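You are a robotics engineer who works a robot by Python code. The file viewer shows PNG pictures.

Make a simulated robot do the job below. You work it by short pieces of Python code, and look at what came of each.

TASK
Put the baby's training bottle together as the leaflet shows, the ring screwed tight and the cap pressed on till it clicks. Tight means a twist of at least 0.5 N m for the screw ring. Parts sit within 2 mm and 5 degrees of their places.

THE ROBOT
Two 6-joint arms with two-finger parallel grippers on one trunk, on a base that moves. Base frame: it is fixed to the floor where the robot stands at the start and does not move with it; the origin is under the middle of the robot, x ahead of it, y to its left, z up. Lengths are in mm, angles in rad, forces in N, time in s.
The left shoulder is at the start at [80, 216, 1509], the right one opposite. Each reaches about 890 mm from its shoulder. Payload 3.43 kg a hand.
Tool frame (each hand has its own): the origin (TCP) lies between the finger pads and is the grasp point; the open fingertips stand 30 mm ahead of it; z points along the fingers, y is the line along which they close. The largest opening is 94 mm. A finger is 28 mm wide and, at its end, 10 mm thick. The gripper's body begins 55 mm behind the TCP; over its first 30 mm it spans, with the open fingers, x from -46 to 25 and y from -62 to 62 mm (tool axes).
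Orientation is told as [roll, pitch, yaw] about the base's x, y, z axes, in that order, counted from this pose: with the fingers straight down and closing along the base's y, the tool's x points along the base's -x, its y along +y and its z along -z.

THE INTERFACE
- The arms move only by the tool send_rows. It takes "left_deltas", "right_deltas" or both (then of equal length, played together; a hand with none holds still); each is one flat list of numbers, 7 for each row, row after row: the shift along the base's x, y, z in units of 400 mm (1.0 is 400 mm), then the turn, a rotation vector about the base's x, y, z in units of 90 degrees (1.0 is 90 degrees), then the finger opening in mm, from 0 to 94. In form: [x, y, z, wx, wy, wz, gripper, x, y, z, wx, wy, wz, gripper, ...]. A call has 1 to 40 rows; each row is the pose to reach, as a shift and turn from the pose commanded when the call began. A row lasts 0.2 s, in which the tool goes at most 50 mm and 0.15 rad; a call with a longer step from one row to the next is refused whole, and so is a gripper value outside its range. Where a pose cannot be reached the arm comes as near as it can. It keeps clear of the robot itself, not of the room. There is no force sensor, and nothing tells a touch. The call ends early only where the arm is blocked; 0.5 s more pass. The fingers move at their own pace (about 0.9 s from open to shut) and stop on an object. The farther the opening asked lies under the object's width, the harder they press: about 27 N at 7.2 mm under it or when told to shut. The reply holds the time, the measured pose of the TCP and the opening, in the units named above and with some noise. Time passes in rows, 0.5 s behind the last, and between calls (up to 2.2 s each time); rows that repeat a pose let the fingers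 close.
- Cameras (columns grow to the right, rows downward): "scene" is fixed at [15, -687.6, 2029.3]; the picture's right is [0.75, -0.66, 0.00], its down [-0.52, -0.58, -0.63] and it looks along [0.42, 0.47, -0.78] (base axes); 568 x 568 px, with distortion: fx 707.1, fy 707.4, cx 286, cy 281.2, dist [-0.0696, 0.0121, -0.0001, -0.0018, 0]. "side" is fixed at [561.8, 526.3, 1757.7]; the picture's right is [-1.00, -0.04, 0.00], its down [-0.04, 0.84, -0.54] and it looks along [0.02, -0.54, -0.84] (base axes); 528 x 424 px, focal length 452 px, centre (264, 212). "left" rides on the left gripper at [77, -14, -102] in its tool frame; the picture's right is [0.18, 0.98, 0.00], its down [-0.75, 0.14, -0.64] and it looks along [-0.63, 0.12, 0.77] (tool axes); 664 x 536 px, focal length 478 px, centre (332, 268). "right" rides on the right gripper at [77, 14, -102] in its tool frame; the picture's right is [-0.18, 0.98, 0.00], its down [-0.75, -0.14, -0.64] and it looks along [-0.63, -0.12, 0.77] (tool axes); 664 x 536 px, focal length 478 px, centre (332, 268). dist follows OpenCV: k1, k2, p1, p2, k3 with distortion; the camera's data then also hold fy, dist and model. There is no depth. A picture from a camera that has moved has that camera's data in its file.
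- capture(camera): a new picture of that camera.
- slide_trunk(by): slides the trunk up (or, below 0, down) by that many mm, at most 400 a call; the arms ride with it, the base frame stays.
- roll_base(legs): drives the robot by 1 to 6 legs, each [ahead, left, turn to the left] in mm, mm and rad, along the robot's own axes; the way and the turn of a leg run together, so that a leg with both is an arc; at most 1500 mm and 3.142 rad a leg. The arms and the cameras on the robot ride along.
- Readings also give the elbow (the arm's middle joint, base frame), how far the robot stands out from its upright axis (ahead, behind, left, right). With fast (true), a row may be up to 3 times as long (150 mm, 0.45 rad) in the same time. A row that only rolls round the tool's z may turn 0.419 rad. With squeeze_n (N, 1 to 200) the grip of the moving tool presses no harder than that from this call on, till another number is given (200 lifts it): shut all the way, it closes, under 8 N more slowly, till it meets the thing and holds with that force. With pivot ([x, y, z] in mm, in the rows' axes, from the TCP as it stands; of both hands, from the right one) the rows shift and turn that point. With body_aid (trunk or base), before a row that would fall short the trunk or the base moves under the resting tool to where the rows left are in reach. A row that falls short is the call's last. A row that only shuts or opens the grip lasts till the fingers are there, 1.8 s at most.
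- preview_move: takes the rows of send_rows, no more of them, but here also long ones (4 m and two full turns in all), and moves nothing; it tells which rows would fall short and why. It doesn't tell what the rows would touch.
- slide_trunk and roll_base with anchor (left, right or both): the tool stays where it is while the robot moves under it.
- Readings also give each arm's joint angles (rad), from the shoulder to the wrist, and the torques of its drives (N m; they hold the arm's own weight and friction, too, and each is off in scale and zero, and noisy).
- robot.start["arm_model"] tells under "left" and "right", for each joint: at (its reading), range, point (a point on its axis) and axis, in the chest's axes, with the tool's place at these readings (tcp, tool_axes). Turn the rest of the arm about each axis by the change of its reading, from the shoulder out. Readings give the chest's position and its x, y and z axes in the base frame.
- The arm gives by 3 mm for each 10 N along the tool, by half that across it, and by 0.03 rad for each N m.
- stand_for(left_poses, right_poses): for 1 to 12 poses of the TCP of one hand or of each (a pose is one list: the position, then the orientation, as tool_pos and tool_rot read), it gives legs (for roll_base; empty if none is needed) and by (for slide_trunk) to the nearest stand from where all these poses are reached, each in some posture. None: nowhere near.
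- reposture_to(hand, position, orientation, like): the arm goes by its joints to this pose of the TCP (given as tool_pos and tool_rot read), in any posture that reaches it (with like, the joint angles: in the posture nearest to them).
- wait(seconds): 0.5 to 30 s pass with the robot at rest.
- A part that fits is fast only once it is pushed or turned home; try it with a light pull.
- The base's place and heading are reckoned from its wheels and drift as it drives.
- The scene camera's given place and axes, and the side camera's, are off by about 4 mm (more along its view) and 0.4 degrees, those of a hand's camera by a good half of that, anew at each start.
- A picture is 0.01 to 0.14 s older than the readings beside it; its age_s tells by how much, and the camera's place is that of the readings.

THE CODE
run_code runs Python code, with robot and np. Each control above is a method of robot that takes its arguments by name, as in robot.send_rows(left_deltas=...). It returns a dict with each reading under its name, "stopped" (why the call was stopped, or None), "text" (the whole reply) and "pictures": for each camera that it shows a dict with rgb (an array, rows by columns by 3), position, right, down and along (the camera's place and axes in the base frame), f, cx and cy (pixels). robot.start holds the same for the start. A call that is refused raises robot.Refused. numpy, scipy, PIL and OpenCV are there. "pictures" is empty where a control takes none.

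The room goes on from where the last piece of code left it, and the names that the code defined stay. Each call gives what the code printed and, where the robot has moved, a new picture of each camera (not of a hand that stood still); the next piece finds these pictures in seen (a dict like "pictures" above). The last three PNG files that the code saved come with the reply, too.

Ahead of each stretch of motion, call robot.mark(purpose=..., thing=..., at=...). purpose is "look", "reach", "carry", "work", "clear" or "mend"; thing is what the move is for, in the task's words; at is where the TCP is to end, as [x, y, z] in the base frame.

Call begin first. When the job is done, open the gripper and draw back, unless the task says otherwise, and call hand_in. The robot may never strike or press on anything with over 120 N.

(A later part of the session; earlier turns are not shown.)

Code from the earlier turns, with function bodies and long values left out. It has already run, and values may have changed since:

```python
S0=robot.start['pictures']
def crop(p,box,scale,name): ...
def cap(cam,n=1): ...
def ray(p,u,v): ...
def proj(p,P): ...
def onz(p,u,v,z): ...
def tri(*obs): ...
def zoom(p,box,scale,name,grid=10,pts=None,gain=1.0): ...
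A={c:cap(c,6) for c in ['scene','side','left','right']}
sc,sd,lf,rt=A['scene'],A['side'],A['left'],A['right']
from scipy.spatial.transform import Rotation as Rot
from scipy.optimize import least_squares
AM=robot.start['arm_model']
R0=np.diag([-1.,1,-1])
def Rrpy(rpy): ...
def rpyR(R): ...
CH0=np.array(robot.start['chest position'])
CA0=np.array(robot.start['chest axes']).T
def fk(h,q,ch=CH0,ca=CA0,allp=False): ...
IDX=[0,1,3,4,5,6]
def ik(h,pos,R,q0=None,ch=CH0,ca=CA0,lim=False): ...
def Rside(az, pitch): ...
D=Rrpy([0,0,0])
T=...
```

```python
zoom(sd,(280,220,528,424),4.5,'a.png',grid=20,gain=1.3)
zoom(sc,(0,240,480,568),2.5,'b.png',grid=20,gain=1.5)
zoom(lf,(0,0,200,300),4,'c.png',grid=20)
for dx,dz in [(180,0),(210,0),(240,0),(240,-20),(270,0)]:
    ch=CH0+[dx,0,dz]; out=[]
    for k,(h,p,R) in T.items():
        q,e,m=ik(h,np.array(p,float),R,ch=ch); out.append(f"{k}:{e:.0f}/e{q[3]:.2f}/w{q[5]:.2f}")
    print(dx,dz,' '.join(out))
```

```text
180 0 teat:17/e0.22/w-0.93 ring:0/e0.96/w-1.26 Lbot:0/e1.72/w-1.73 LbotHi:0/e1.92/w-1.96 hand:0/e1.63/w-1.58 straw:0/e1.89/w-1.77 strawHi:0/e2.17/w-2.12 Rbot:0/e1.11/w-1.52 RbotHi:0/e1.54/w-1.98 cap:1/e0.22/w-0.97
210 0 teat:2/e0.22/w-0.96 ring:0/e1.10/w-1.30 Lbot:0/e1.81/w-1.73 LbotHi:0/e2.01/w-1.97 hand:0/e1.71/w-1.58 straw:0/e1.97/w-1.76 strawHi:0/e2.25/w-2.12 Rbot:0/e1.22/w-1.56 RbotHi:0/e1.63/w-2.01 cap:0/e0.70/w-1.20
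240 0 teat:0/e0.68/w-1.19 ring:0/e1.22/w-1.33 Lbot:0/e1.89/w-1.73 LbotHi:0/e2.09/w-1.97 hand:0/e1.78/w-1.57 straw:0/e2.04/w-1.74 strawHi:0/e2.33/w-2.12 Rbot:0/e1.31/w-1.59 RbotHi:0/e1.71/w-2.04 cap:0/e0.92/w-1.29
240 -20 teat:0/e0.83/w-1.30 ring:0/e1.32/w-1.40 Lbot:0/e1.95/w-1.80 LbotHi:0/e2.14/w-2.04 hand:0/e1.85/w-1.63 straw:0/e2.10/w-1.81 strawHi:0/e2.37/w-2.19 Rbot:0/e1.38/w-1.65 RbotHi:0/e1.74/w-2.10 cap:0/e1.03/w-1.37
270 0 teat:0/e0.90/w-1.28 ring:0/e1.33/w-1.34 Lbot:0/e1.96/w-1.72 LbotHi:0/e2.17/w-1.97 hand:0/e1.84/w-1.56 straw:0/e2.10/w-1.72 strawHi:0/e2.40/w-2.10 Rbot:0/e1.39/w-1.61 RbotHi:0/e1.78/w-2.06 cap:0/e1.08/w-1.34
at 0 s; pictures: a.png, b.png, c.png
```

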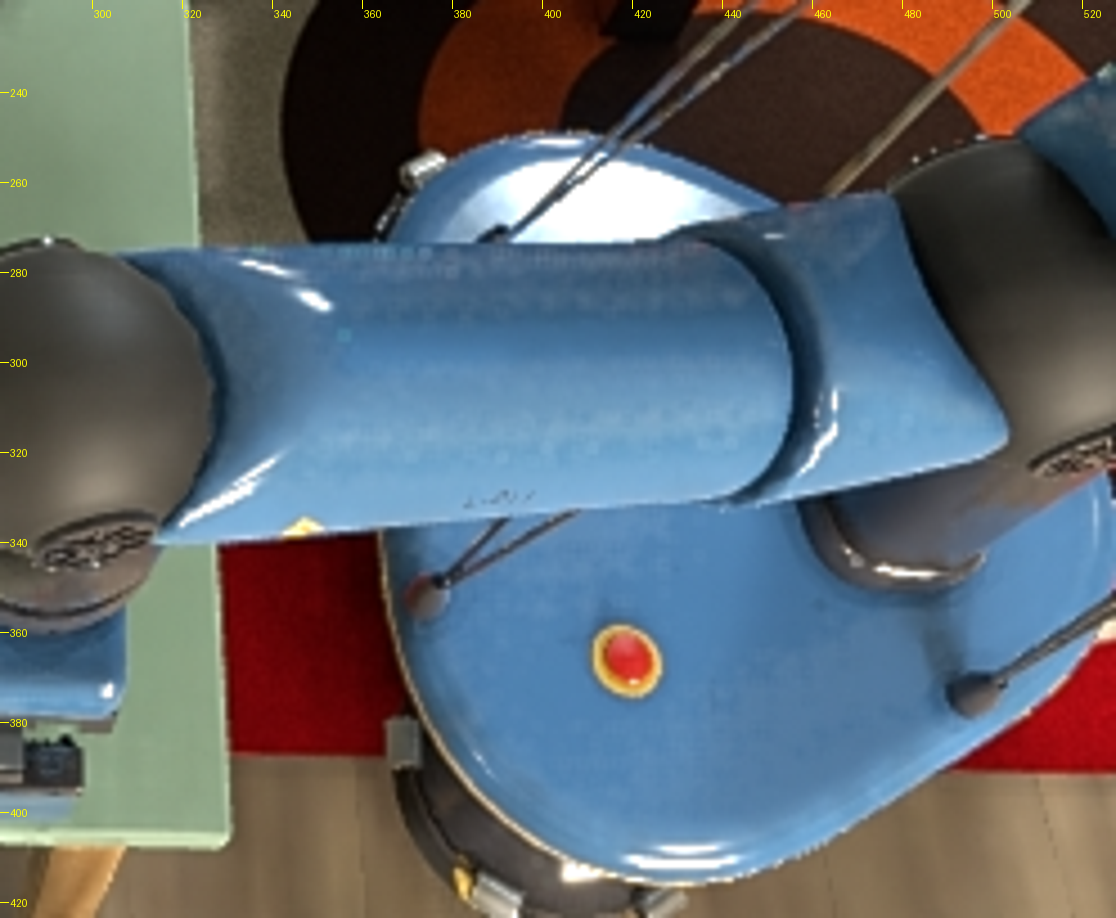

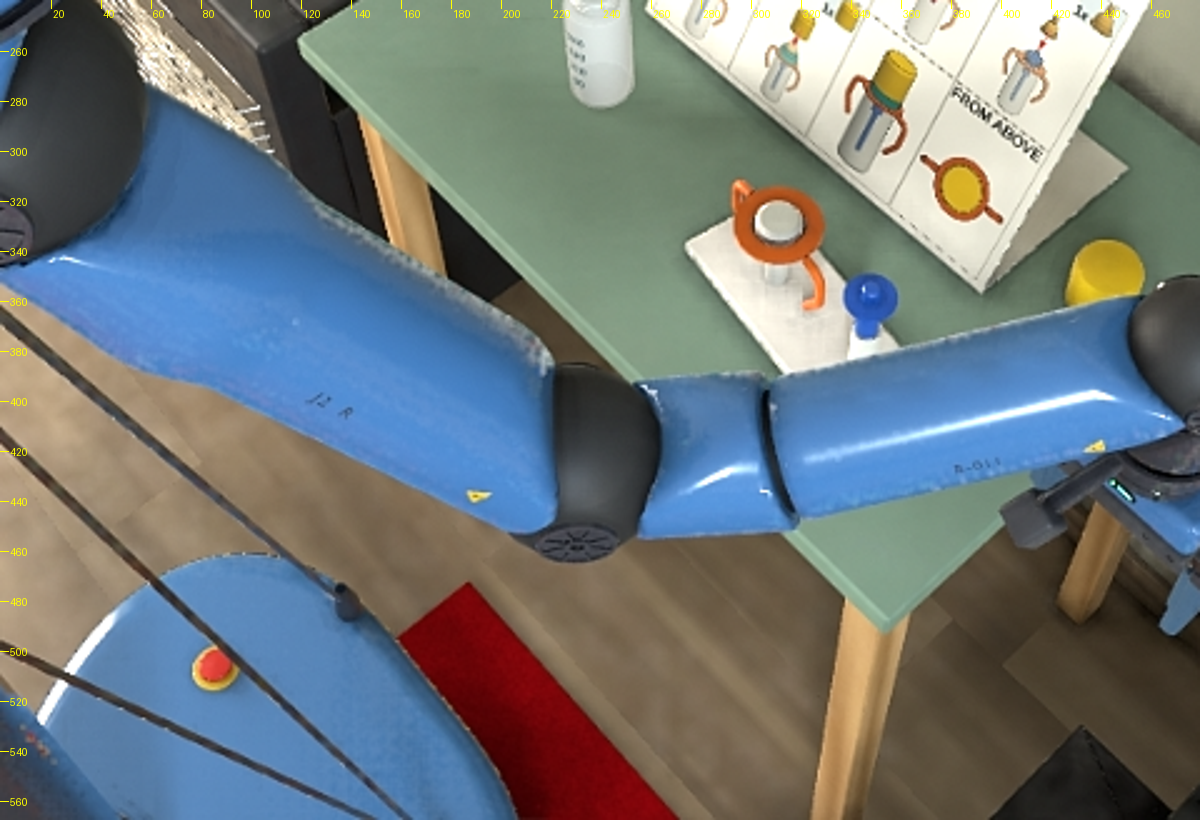

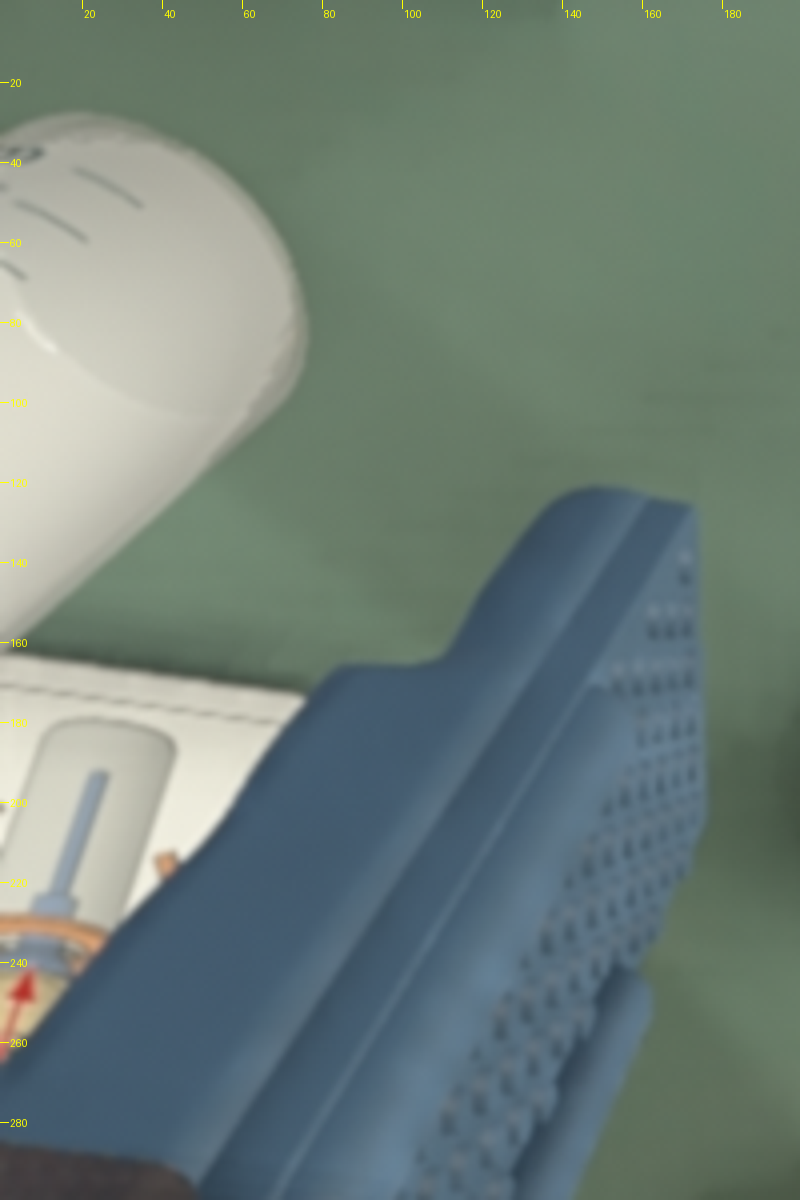

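```python
print('anchor',tri((sc,138,481),(sd,374.5,352.5)))
print('estop',tri((sc,86,505),(sd,419,366)))
for uv in [(364,345),(370,375),(385,398),(410,413),(435,416),(368,384),(388,418),(372,258),(405,249)]:
    print(uv,onz(sd,*uv,270).round(),onz(sd,*uv,120).round())
print('leg L top',onz(sc,150,292,700).round(),onz(sd,298,410,700).round(), 'leg R', tri((sc,347,520),(sc,347,520.1)) if 0 else onz(sc,350,490,740).round())
print('right rear leg foot',onz(sc,432,482,0).round(),' right front foot',onz(rt,433,108,0).round())
print('left front foot', onz(lf,371,186,0).round())
for uv in [(20,42),(35,51),(3,50),(21,60),(5,38)]:
    o,d=ray(lf,*uv); c=np.array([610,135.]); r=28
    a=d[:2]@d[:2]; b=2*d[:2]@(o[:2]-c); cc=(o[:2]-c)@(o[:2]-c)-r*r
    t=(-b-np.sqrt(max(b*b-4*a*cc,0)))/2/a; P=o+t*d; print(uv,P.round(),np.degrees(np.arctan2(*(P[:2]-c)[::-1])).round())
for dx in [200,230]:
  ch=CH0+[dx,0,0]
  for az in [20,35,50,65]:
    for pt in [15,25,35]:
        R=Rside(np.radians(az),np.radians(pt))
        best=None
        for q0 in [[-.8,.2,0,.8,0,.8,0],[-.8,.2,0,.8,0,.8,3],[-.8,.2,0,.8,0,.8,-3]]:
            q,e,m=ik('right',np.array([610,135,840.]),R,q0=q0,ch=ch)
            if best is None or (e<1 and m>best[2]): best=(q,e,m)
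        print(dx,az,pt,best[0].round(2),round(best[1]),round(best[2],2))
```

```text
anchor (array([220.8, 113.1, 297.8]), [5.9, 5.9])
estop (array([ 84. , 148. , 294.3]), [5.1, 5.1])
(364, 345) [252.  80. 270.] [221.  35. 120.]
(370, 375) [240. 175. 270.] [208. 139. 120.]
(385, 398) [200. 242. 270.] [163. 213. 120.]
(410, 413) [128. 281. 270.] [ 84. 257. 120.]
(435, 416) [ 53. 286. 270.] [  2. 262. 120.]
(368, 384) [249. 202. 270.] [217. 170. 120.]
(388, 418) [196. 298. 270.] [159. 275. 120.]
(372, 258) [ 199. -242.  270.] [ 162. -319.  120.]
(405, 249) [  73. -285.  270.] [  24. -366.  120.]
leg L top [459. 307. 700.] [495. 357. 700.] leg R [ 457. -371.  740.]
right rear leg foot [ 914. -337.    0.]  right front foot [ 924. -335.    0.]
left front foot [1111.  566.    0.]
(20, 42) [585. 148. 837.] 152.0
(35, 51) [590. 155. 834.] 135.0
(3, 50) [585. 147. 857.] 154.0
(21, 60) [590. 155. 853.] 134.0
(5, 38) [583. 142. 842.] 166.0
200 20 15 [-1.1   0.38  0.    0.22 -2.16 -0.89 -0.5 ] 5 0.18
200 20 25 [-1.08  0.2   0.    0.66  1.38  0.66  2.17] 0 0.63
200 20 35 [-1.04  0.14  0.    0.88  1.86  0.58  1.67] 0 0.82
200 35 15 [-0.96  0.24  0.    0.42 -2.61 -0.7  -0.33] 0 0.25
200 35 25 [-0.94  0.1   0.    0.8  -2.16 -0.37 -0.8 ] 0 0.7
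200 35 35 [-0.93  0.07  0.    0.97 -1.19 -0.28 -1.78] 0 0.93
200 50 15 [-0.78  0.2   0.    0.49 -0.15  0.62 -3.04] 0 -0.04
200 50 25 [-0.78  0.08  0.    0.82 -0.35  0.24 -2.84] 0 0.16
200 50 35 [-0.79  0.06  0.    0.99  0.68 -0.11  2.42] 0 0.58
200 65 15 [-0.61  0.35  0.    0.22  2.43 -0.84  0.37] 0 0.18
200 65 25 [-0.63  0.14  0.    0.76  1.94 -0.49  0.93] 0 0.72
200 65 35 [-0.66  0.09  0.    0.94  1.26 -0.41  1.62] 0 0.9
230 20 15 [-1.19  0.36  0.    0.22 -2.08 -0.96 -0.52] 2 0.18
230 20 25 [-1.16  0.15  0.    0.74  1.47  0.72  2.12] 0 0.7
230 20 35 [-1.12  0.09  0.    0.94  1.9   0.65  1.68] 0 0.75
230 35 15 [-1.05  0.15  0.    0.56 -2.44 -0.69 -0.45] 0 0.42
230 35 25 [-1.03  0.05  0.    0.87 -2.   -0.42 -0.93] 0 0.83
230 35 35 [-1.01  0.02  0.    1.03 -1.2  -0.35 -1.73] 0 0.86
230 50 15 [-0.86  0.11  0.    0.63 -0.02  0.57 -3.13] 0 -0.12
230 50 25 [-0.86  0.02  0.    0.91 -0.05  0.21 -3.1 ] 0 -0.09
230 50 35 [-0.86 -0.01  0.    1.06  0.1  -0.1   3.04] 0 -0.04
230 65 15 [-0.67  0.16  0.    0.55  2.41 -0.7   0.47] 0 0.45
230 65 25 [-0.69  0.05  0.    0.87  1.97 -0.43  0.94] 0 0.83
230 65 35 [-0.72  0.02  0.    1.03  1.21 -0.36  1.71] 0 0.99
at 0 s; pictures: none, as the robot has not moved
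```

```python
zoom(sc,(0,0,330,300),3.5,'a.png',grid=20,gain=1.3)
zoom(sd,(0,180,300,424),3.5,'b.png',grid=20,gain=1.3)
zoom(lf,(280,0,664,380),2.5,'c.png',grid=20,gain=1.4)
def onplane(p,u,v,P0,n):
    o,d=ray(p,u,v); n=np.array(n,float); return o+d*((np.array(P0)-o)@n)/(d@n)
c=onz(sc,311.1,329.5,889); a=np.radians(82); e=np.array([np.cos(a),np.sin(a),0]); n=np.array([e[1],-e[0],0])
for uv in [(321.5,343.5),(326,349),(327.8,354),(327.2,360),(324,361.8),(321.5,361.7),(299.5,317),(295.5,313),(293.7,316),(293.7,323)]:
    P=onplane(sc,*uv,c,n)-c; print(uv,round(P@e,1),round(P[2],1))
c=onz(sd,264.4,177.7,889)
for uv in [(268,162),(261.8,191),(260.5,200),(260.5,207)]:
    print(uv,onz(sd,*uv,885)-c)
print([ (onz(sd,*uv,818)).round() for uv in [(257.7,148.5),(290,152.5),(242.5,215),(277.7,220)]])
```

```text
(321.5, 343.5) -35.8 -4.7
(326, 349) -50.9 -5.0
(327.8, 354) -57.6 -14.0
(327.2, 360) -57.3 -35.9
(324, 361.8) -47.9 -54.9
(321.5, 361.7) -39.9 -65.0
(299.5, 317) 40.5 -4.8
(295.5, 313) 54.8 -7.5
(293.7, 316) 61.1 -24.9
(293.7, 323) 60.7 -49.0
(268, 162) [ -6.6466412  -51.70059575  -4.        ]
(261.8, 191) [ 4.56211132 36.45108274 -4.        ]
(260.5, 200) [ 6.39563097 62.24669149 -4.        ]
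(260.5, 207) [ 5.45621767 81.7495107  -4.        ]
[array([ 614., -278.,  818.]), array([ 527., -268.,  818.]), array([641., -63., 818.]), array([554., -53., 818.])]
at 0 s; pictures: a.png, b.png, c.png
```

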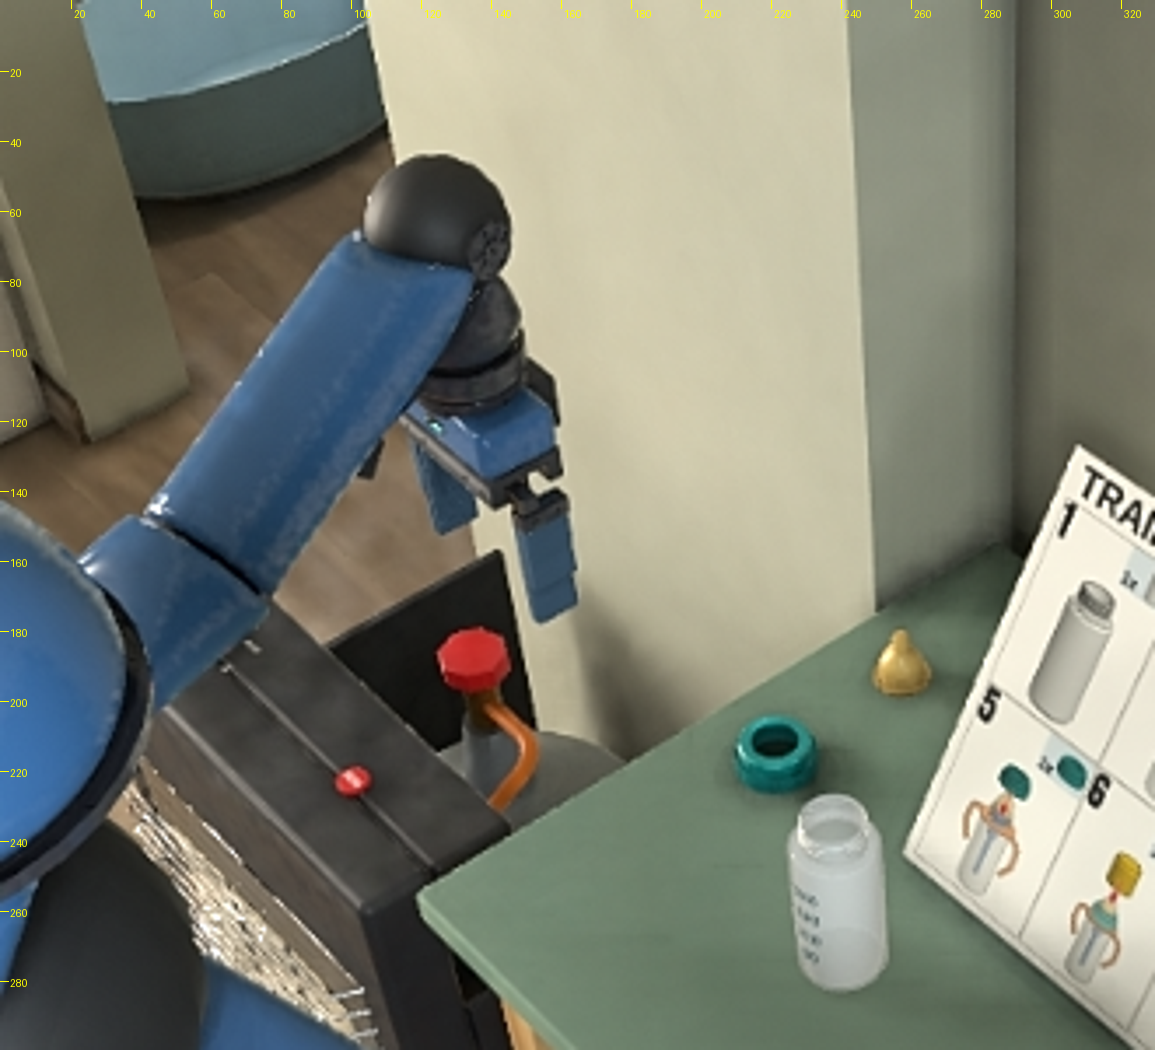

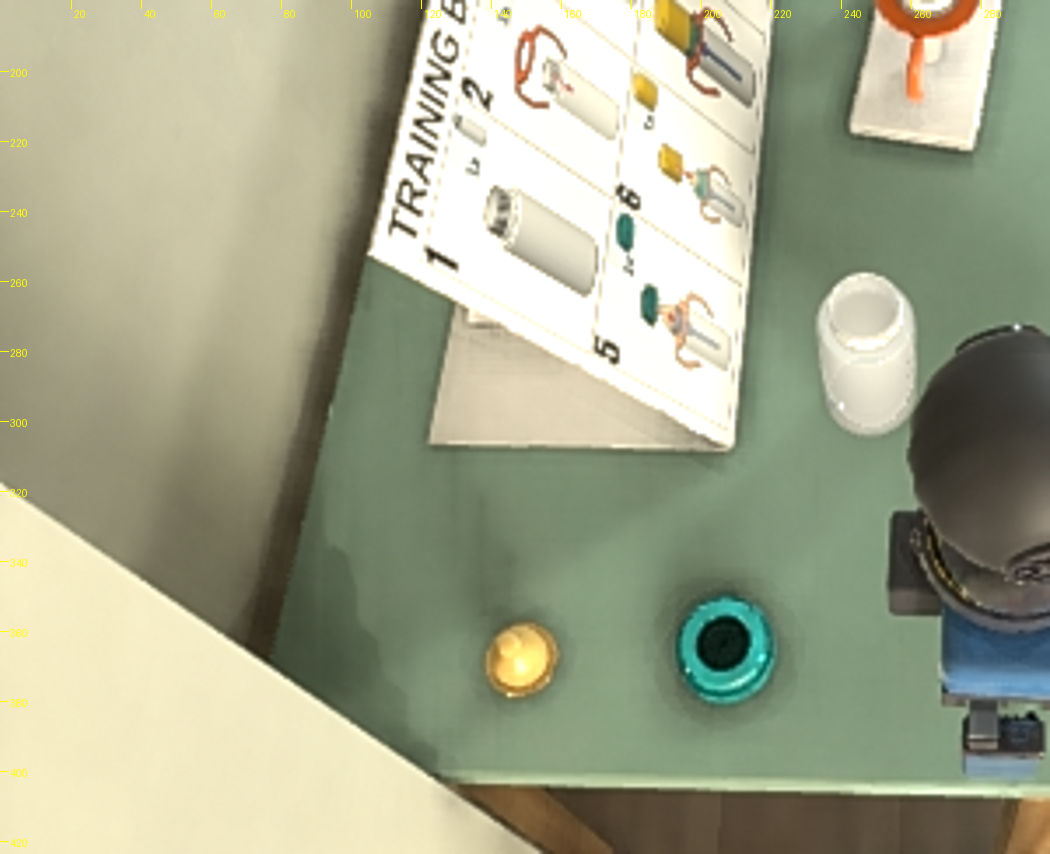

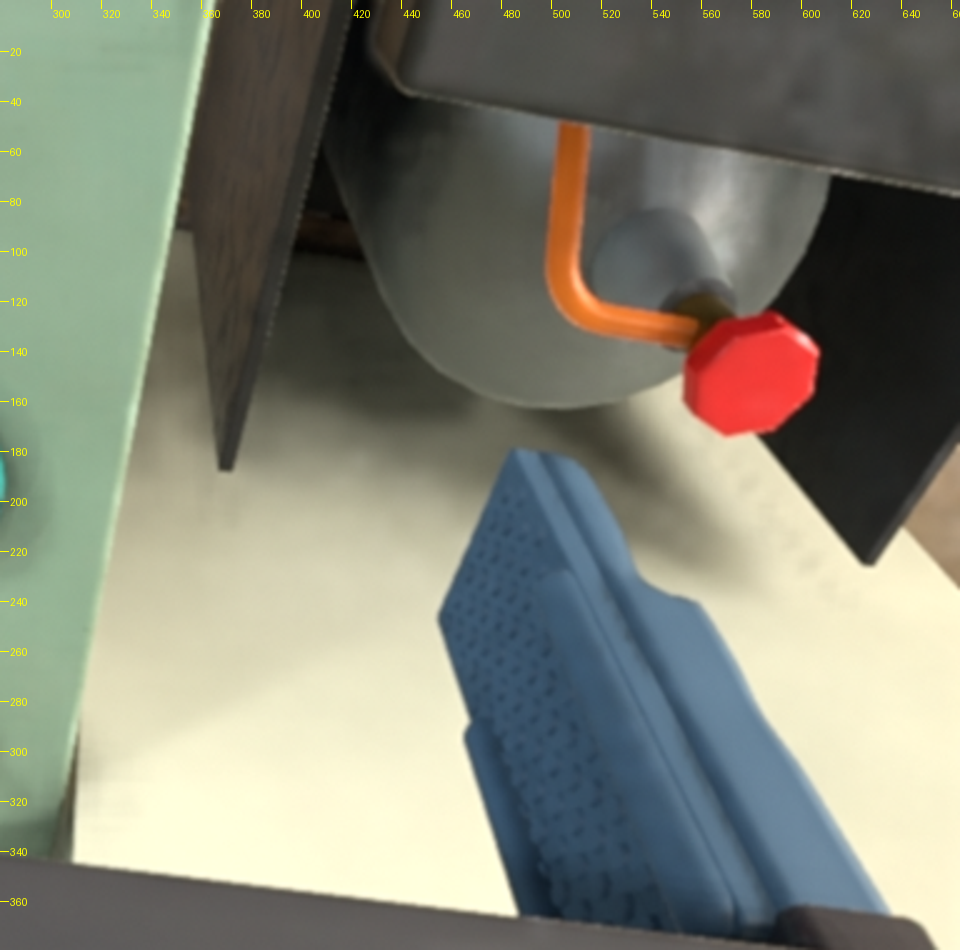

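```python
def vline(p,a,b):
    o,d1=ray(p,*a);_,d2=ray(p,*b); n=np.cross(d1,d2); return o,n/np.linalg.norm(n)
o1,n1=vline(sc,(241.5,5),(249.5,170)); o2,n2=vline(sd,(0,317.5),(155,423.5))
o3,n3=vline(lf,(310.5,290),(309.5,340))
for z in [850,1100]:
    print(np.linalg.solve(np.array([n1,n2,[0,0,1]]),[n1@o1,n2@o2,z]).round(), np.linalg.solve(np.array([n1,n3,[0,0,1]]),[n1@o1,n3@o3,z]).round())
print('wall foot', onz(lf,353,92,80).round(), onz(lf,410,101,80).round())
print('tube top front', onplane(sd,272,144,[570,-237+8,0],[0,1,0]).round(), onplane(sc,346,375.5,[570-6,-237-6,0],[1,1,0]).round())
print('heater', tri((sc,146,237),(lf,440,36)))
r=robot.stand_for(left_poses=[[804,309,855,0,0,0],[685,300,835,0,0,0],[610,135,955,0,0,0],[610,135,1030,0,0,0]],right_poses=[[585,-123,905,0,0,1.4],[570,-237,965,0,0,0],[610,135,935,0,0,0],[771,-312,855,0,0,0],[610,135,1040,0,0,0]])
print(r['text'])
```

```text
[834. 380. 850.] [833. 378. 850.]
[ 836.  381. 1100.] [ 838.  384. 1100.]
wall foot [837. 452.  80.] [833. 585.  80.]
tube top front [ 575. -229.  894.] [ 561. -240.  882.]
heater (array([552.2, 448.6, 713.2]), [4.7, 4.7])
legs: [[300.0, 0.0, 0.0]]
by: 0.0
at 0 s; pictures: scene, side
```

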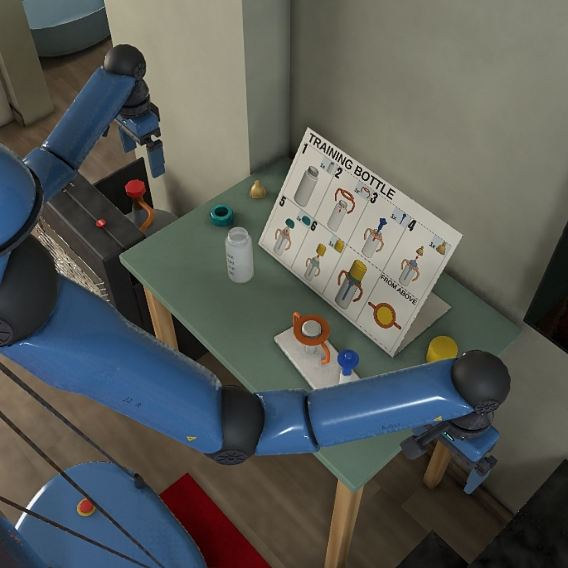

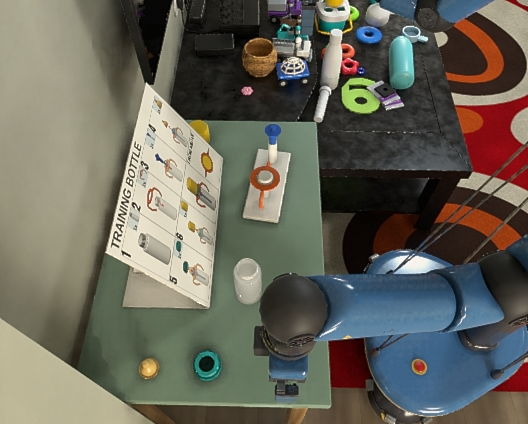

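```python
from scipy.spatial.transform import Slerp
def read(n=5):
    rs=[robot.capture(camera='side') for i in range(n)]
    out={}
    for k in rs[0]:
        try: out[k]=np.mean([np.array(r[k],float) for r in rs],0)
        except Exception: pass
    return out
def cap(cam,n=4):
    rs=[robot.capture(camera=cam) for i in range(n)]
    ps=[r['pictures'][cam] for r in rs]; p=dict(ps[0])
    for k in ['rgb','position','right','down','along']: p[k]=np.mean([np.array(q[k],float) for q in ps],0)
    if cam in('left','right') and cam+'_tool_pos' in rs[0]:
        p['tp']=np.mean([r[cam+'_tool_pos'] for r in rs],0)
        p['tR']=Rot.from_matrix([Rrpy(r[cam+'_tool_rot']) for r in rs]).mean().as_matrix()
        p['w']=np.mean([r[cam+'_width'] for r in rs])
    p['cam']=cam
    return p
r=robot.capture(camera='side'); print(r.keys())
rd=read(8); print({k:v.round(4) for k,v in rd.items() if 'tool' in k})
cmd={h:[rd[h+'_tool_pos'].copy(),Rrpy([0,0,0]),94.] for h in ['left','right']}
def plan(h,wps,v=36,w=0.12,rnd=25,n=None):
    # wps: list of (pos,R,grip); rounded corners, eased ends
    P=[cmd[h][0]]+[np.array(x[0],float) for x in wps]; Rs=[cmd[h][1]]; G=[cmd[h][2]]
    for x in wps:
        Rs.append(Rs[-1] if len(x)<2 or x[1] is None else x[1]); G.append(G[-1] if len(x)<3 or x[2] is None else x[2])
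    P=np.array(P); RR=Rot.from_matrix(Rs)
    c=[max(np.linalg.norm(P[i+1]-P[i])/v,(RR[i+1]*RR[i].inv()).magnitude()/w,1e-3) for i in range(len(P)-1)]
    s=np.r_[0,np.cumsum(c)]; L=s[-1]
    if n is None: n=max(2,int(np.ceil(L+1.5)))
    t=np.arange(1,n+1)/n; a=min(.5,1.5/n)
    u=np.where(t<a,t*t/(2*a),np.where(t>1-a,1-a-(1-t)**2/(2*a),t-a/2))/(1-a)*L
    sl=Slerp(s,RR); out=[]
    for x in u:
        x=min(max(x,0),L); hw=min(rnd/v,x,L-x)
        xs=np.linspace(x-hw,x+hw,7)
        pos=np.mean([[np.interp(y,s,P[:,k]) for k in range(3)] for y in xs],0)
        out.append((pos,sl([x]).as_matrix()[0],float(np.interp(x,s,G))))
    return out
def flat(h,rows):
    o=[]
    for p,R,g in rows:
        o+=list((p-cmd[h][0])/400)+list(Rot.from_matrix(R@cmd[h][1].T).as_rotvec()/(np.pi/2))+[float(np.clip(g,0,94))]
    return [float(x) for x in o]
def show(r):
    for h in ['left','right']:
        print(h,r[h+'_tool_pos'],r[h+'_tool_rot'],'w',r[h+'_width'],'q',r[h+'_joint angles'],'tq',r[h+'_joint torques'])
    print('stopped',r['stopped'],'t',r['clock'],'chest',r['chest position'])
def pad(rows,n): return rows+[rows[-1]]*(n-len(rows))
def send(left=None,right=None,pre=False,quiet=False,**kw):
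    n=max(len(x) for x in (left,right) if x is not None); a={}
    if left is not None: left=pad(left,n); a['left_deltas']=flat('left',left)
    if right is not None: right=pad(right,n); a['right_deltas']=flat('right',right)
    if pre:
        r=robot.preview_move(**a); print(n,'rows:',r['text']); return r
    r=robot.send_rows(**a,**kw)
    if left is not None: cmd['left']=[left[-1][0].copy(),left[-1][1].copy(),left[-1][2]]
    if right is not None: cmd['right']=[right[-1][0].copy(),right[-1][1].copy(),right[-1][2]]
    if not quiet: show(r)
    if r['stopped']: print('!!!',r['text'])
    return r
def Y(d): return Rrpy([0,0,np.radians(d)])
Rr=plan('right',[([345,-135,1005],Y(83),94)])
Lr=plan('left',[([350,365,1015],Y(0),94)],n=len(Rr))
send(Lr,Rr,pre=True)
```

```text
dict_keys(['stopped', 'text', 'taken', 'pictures'])
{}
Traceback (most recent call last):
  File "code10", line 22, in <module>
    cmd={h:[rd[h+'_tool_pos'].copy(),Rrpy([0,0,0]),94.] for h in ['left','right']}
            ~~^^^^^^^^^^^^^^^
KeyError: 'left_tool_pos'
at 0 s; pictures: none, as the robot has not moved
```

```python
def camR(p):
    M=np.stack([p['right'],p['down'],p['along']],1); U,_,V=np.linalg.svd(M); return U@V
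MNT={}
for h in ['left','right']:
    p=S0[h]; Rt=Rrpy(robot.start[h+'_tool_rot'])
    print(h,Rt.T@(np.array(p['position'])-robot.start[h+'_tool_pos']),'\n',(Rt.T@camR(p)).T.round(4))
    print([ (q['position'].tolist(),q['along'].tolist()) for q in [robot.capture(camera=h)['pictures'][h] for i in range(4)]])
print(robot.capture(camera='left')['text'])
```

```text
left [  77.42644518  -13.34934708 -102.07350547] 
 [[ 0.1826  0.9832 -0.0034]
 [-0.7544  0.1379 -0.6418]
 [-0.6305  0.1198  0.7669]]
[([462.6, 331.3, 1170.6], [0.6303, 0.1195, -0.7671]), ([462.6, 331.3, 1170.6], [0.6303, 0.1195, -0.7671]), ([462.6, 331.3, 1170.6], [0.6303, 0.1195, -0.7671]), ([462.6, 331.3, 1170.6], [0.6303, 0.1195, -0.7671])]
right [  74.6128627    12.72198717 -103.41277369] 
 [[-1.834e-01  9.830e-01  1.000e-04]
 [-7.534e-01 -1.405e-01 -6.424e-01]
 [-6.315e-01 -1.179e-01  7.664e-01]]
[([424.3, -497.4, 1173.2], [0.6314, -0.1193, -0.7663]), ([424.3, -497.4, 1173.2], [0.6314, -0.1193, -0.7663]), ([424.3, -497.4, 1173.2], [0.6314, -0.1193, -0.7663]), ([424.3, -497.4, 1173.2], [0.6314, -0.1193, -0.7663])]
taken
at 0 s; pictures: none, as the robot has not moved
```

```python
from scipy.spatial.transform import Slerp
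def cap(cam,n=4):
    ps=[robot.capture(camera=cam)['pictures'][cam] for i in range(n)]; p=dict(ps[0])
    for k in ['rgb','position','right','down','along']: p[k]=np.mean([np.array(q[k],float) for q in ps],0)
    p['cam']=cam
    if cam in cmd: p['cmd']=[np.array(x) for x in cmd[cam]]
    return p
cmd={'left':[np.array([539.8,345.,1068.6]),Rrpy([0,0,0]),94.],'right':[np.array([500.2,-510.9,1070.5]),Rrpy([0,0,0]),94.]}
def plan(h,wps,v=36,w=0.12,rnd=25,n=None):
    P=[cmd[h][0]]+[np.array(x[0],float) for x in wps]; Rs=[cmd[h][1]]; G=[cmd[h][2]]
    for x in wps:
        Rs.append(Rs[-1] if len(x)<2 or x[1] is None else x[1]); G.append(G[-1] if len(x)<3 or x[2] is None else x[2])
    P=np.array(P); RR=Rot.from_matrix(Rs)
    c=[max(np.linalg.norm(P[i+1]-P[i])/v,(RR[i+1]*RR[i].inv()).magnitude()/w,1e-3) for i in range(len(P)-1)]
    s=np.r_[0,np.cumsum(c)]; L=s[-1]
    if n is None: n=max(2,int(np.ceil(L+1.5)))
    t=np.arange(1,n+1)/n; a=min(.5,1.5/n)
    u=np.where(t<a,t*t/(2*a),np.where(t>1-a,1-a-(1-t)**2/(2*a),t-a/2))/(1-a)*L
    sl=Slerp(s,RR); out=[]
    for x in u:
        x=min(max(x,0),L); hw=min(rnd/v,x,L-x)
        xs=np.linspace(x-hw,x+hw,7)
        pos=np.mean([[np.interp(y,s,P[:,k]) for k in range(3)] for y in xs],0)
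        out.append((pos,sl([x]).as_matrix()[0],float(np.interp(x,s,G))))
    return out
def flat(h,rows):
    o=[]
    for p,R,g in rows:
        o+=list((p-cmd[h][0])/400)+list(Rot.from_matrix(R@cmd[h][1].T).as_rotvec()/(np.pi/2))+[float(np.clip(g,0,94))]
    return [float(x) for x in o]
LOG=[]
def show(r):
    for h in ['left','right']:
        print(h,r[h+'_tool_pos'],r[h+'_tool_rot'],'w',r[h+'_width'],'| cmd',cmd[h][0].round(1),rpyR(cmd[h][1]).round(3),'\n   q',r[h+'_joint angles'],'tq',r[h+'_joint torques'])
    print('stopped',r['stopped'],'t',r['clock'],'chest',r['chest position'],'base',r['robot x, y, heading'])
def pad(rows,n): return rows+[rows[-1]]*(n-len(rows))
def send(left=None,right=None,pre=False,quiet=False,**kw):
    n=max(len(x) for x in (left,right) if x is not None); a={}
    if left is not None: left=pad(left,n); a['left_deltas']=flat('left',left)
    if right is not None: right=pad(right,n); a['right_deltas']=flat('right',right)
    if pre:
        r=robot.preview_move(**a); print(n,'rows:',r['text']); return r
    r=robot.send_rows(**a,**kw)
    if left is not None: cmd['left']=[left[-1][0].copy(),left[-1][1].copy(),left[-1][2]]
    if right is not None: cmd['right']=[right[-1][0].copy(),right[-1][1].copy(),right[-1][2]]
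    LOG.append(({k:v for k,v in r.items() if k!='pictures'},{h:[np.array(x) for x in cmd[h]] for h in cmd}))
    if not quiet: show(r)
    if r['stopped']: print('!!!',r['text'])
    return r
def Y(d): return Rrpy([0,0,np.radians(d)])
Rr=plan('right',[([345,-135,1005],Y(83),94)])
Lr=plan('left',[([350,365,1015],Y(0),94)],n=len(Rr))
r=send(Lr,Rr,pre=True)
```

```text
14 rows: every row is in reach
at 0 s; pictures: scene, side
```

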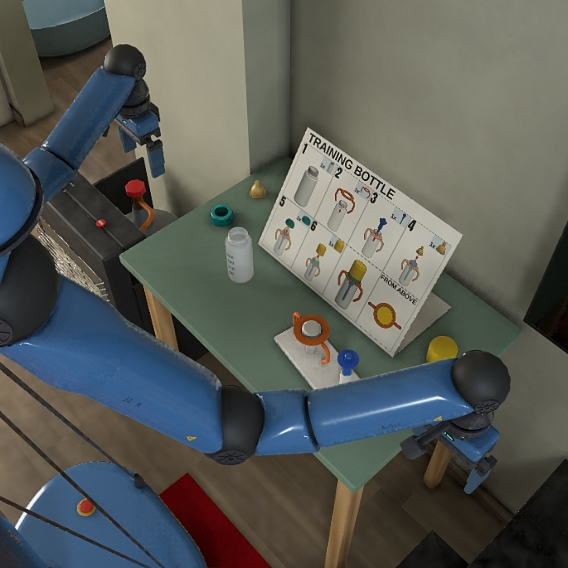

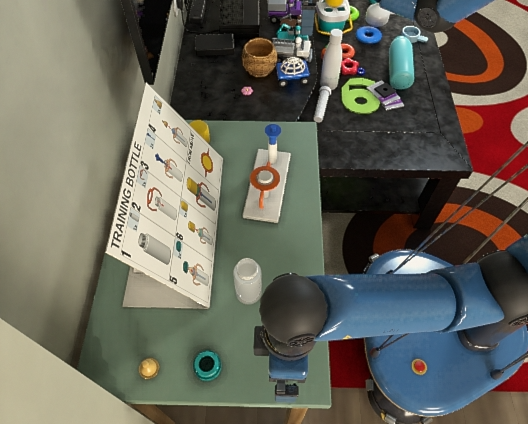

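```python
Rr=plan('right',[([340,-215,1008],Y(83),94)])
Lr=plan('left',[([350,365,1015],Y(0),94)],n=len(Rr))
robot.mark(purpose='reach',thing='handle ring',at=[585,-215,1008])
r=send(Lr,Rr)
b0=np.array(r['robot x, y, heading'])
r=robot.roll_base(legs=[[245,0,0]])
show(r); print(r['text'])
```

```text
left [347.9, 364.8, 1014.7] [-0.002, 0.001, 0.002] w 94.0 | cmd [ 350.  365. 1015.] [0. 0. 0.] 
   q [0.48, -0.147, 0.0, 2.079, -0.005, -1.923, -0.482] tq [-0.79, 5.46, -0.55, 6.82, 0.03, 0.0, 0.04]
right [341.2, -215.5, 1007.7] [0.0, -0.002, 1.448] w 94.2 | cmd [ 340. -215. 1008.] [0.    0.    1.449] 
   q [0.059, -0.267, 0.0, 2.14, 0.014, -1.868, -1.501] tq [-0.68, 3.28, 0.26, 8.18, 0.14, 0.03, 0.01]
stopped None t 3.9 chest [9.3, 18.0, 1512.5] base [0.8, 2.9, 0.001]
left [595.4, 364.7, 1014.4] [-0.003, 0.002, -0.003] w 94.0 | cmd [ 350.  365. 1015.] [0. 0. 0.] 
   q [0.489, -0.133, 0.0, 2.056, -0.002, -1.918, -0.49] tq [-0.84, 5.36, -0.35, 6.93, 0.07, -0.13, 0.12]
right [586.8, -215.5, 1007.1] [0.001, 0.0, 1.445] w 94.2 | cmd [ 340. -215. 1008.] [0.    0.    1.449] 
   q [0.038, -0.258, 0.0, 2.133, 0.009, -1.871, -1.482] tq [-0.26, 2.82, 0.46, 8.99, 0.16, -0.05, -0.03]
stopped None t 7.2 chest [253.1, 11.1, 1511.6] base [246.0, 1.6, -0.008]
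clock: 7.2
left_tool_pos: [595.4, 364.7, 1014.4]
left_tool_rot: [-0.003, 0.002, -0.003]
left_width: 94.0
left_joint angles: [0.489, -0.133, 0.0, 2.056, -0.002, -1.918, -0.49]
left_joint torques: [-0.84, 5.36, -0.35, 6.93, 0.07, -0.13, 0.12]
left_elbow: [317.3, 210.8, 1142.7]
right_tool_pos: [586.8, -215.5, 1007.1]
right_tool_rot: [0.001, 0.0, 1.445]
right_width: 94.2
right_joint angles: [0.038, -0.258, 0.0, 2.133, 0.009, -1.871, -1.482]
right_joint torques: [-0.26, 2.82, 0.46, 8.99, 0.16, -0.05, -0.03]
right_elbow: [265.4, -211.5, 1147.6]
trunk travel left (down, up): [-840.0, 0.0]
robot x, y, heading: [246.0, 1.6, -0.008]
stands out: [406.0, 380.0, 426.0, 320.0]
chest position: [253.1, 11.1, 1511.6]
chest axes: [[1.0, -0.0021, -0.0044], [0.002, 1.0, -0.0065], [0.0044, 0.0065, 1.0]]
at 7 s; pictures: scene, right, left, side
```

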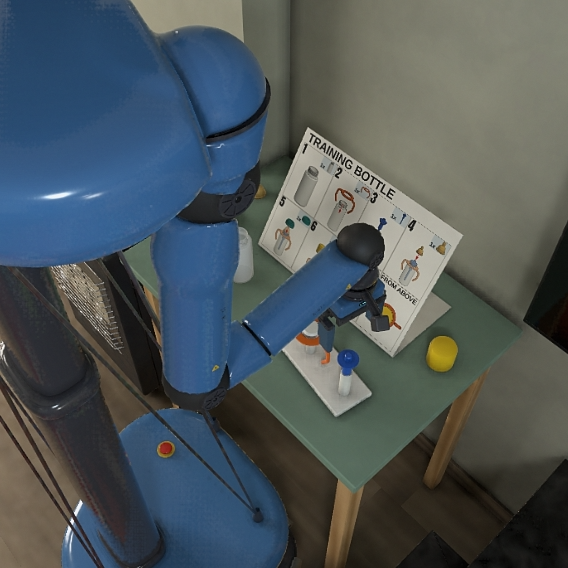

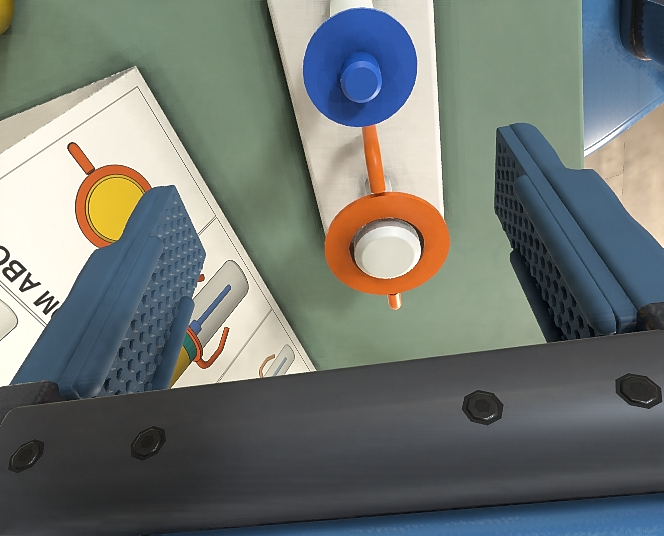

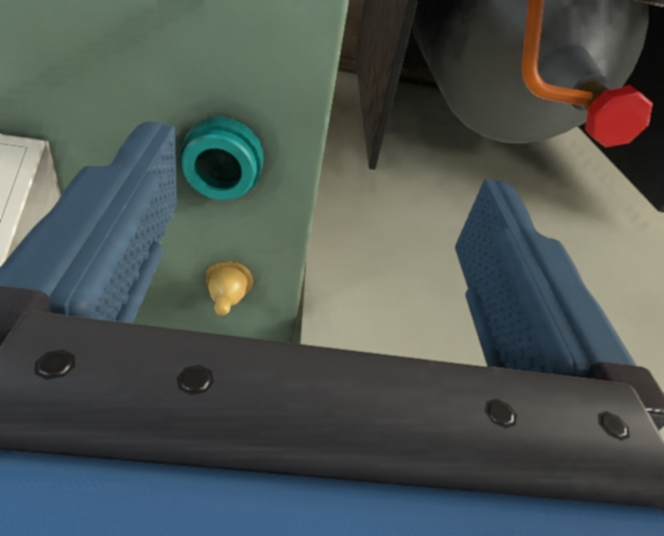

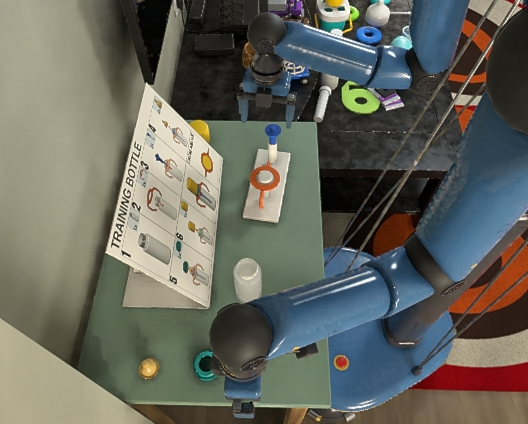

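```python
def toolfromcam(p):
    h=p['cam']; s=1 if h=='right' else -1
    a=np.radians(10.63); t=np.radians(40.0)
    rad=np.array([np.cos(a),s*np.sin(a),0]); right=np.array([-s*np.sin(a),np.cos(a),0])
    along=-rad*np.sin(t)+np.array([0,0,np.cos(t)]); down=np.cross(along,right)
    M=np.stack([right,down,along],1); Rt=camR(p)@M.T
    return np.array(p['position'])-Rt@np.array([77,14*s,-102.]),Rt
for c in ['left','right']: print(toolfromcam(A[c])[0].round(1),rpyR(toolfromcam(A[c])[1]).round(4))
B={c:cap(c,5) for c in ['scene','side','left','right']}
for c in ['left','right']: print(toolfromcam(B[c])[0].round(1),rpyR(toolfromcam(B[c])[1]).round(4))
zoom(B['right'],(290,0,470,320),4,'a.png',grid=20)
zoom(B['scene'],(290,330,480,420),6,'b.png',grid=10)
zoom(B['right'],(0,50,330,400),3,'c.png',grid=20)
```

```text
Traceback (most recent call last):
  File "code14", line 9, in <module>
    for c in ['left','right']: print(toolfromcam(A[c])[0].round(1),rpyR(toolfromcam(A[c])[1]).round(4))
                                     ~~~~~~~~~~~^^^^^^
  File "code14", line 3, in toolfromcam
    h=p['cam']; s=1 if h=='right' else -1
      ~^^^^^^^
KeyError: 'cam'
at 7 s; pictures: none, as the robot has not moved
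```

```python
for c in A: A[c]['cam']=c
for c in ['left','right']: print(toolfromcam(A[c])[0].round(1),rpyR(toolfromcam(A[c])[1]).round(4))
B={c:cap(c,5) for c in ['scene','side','left','right']}
for c in ['left','right']: print(toolfromcam(B[c])[0].round(1),rpyR(toolfromcam(B[c])[1]).round(4))
zoom(B['right'],(290,0,470,320),4,'a.png',grid=20)
zoom(B['scene'],(290,330,480,420),6,'b.png',grid=10)
zoom(B['right'],(0,50,330,400),3,'c.png',grid=20)
```

```text
[ 539.4  345.4 1068.5] [0.0011 0.0019 0.0001]
[ 501.2 -511.5 1071.2] [-0.001   0.0006  0.0001]
[ 596.3  362.9 1015.4] [-0.0031  0.0026 -0.0013]
[ 586.8 -217.1 1008.2] [ 1.5000e-03 -6.0000e-04  1.4445e+00]
at 7 s; pictures: a.png, b.png, c.png
```

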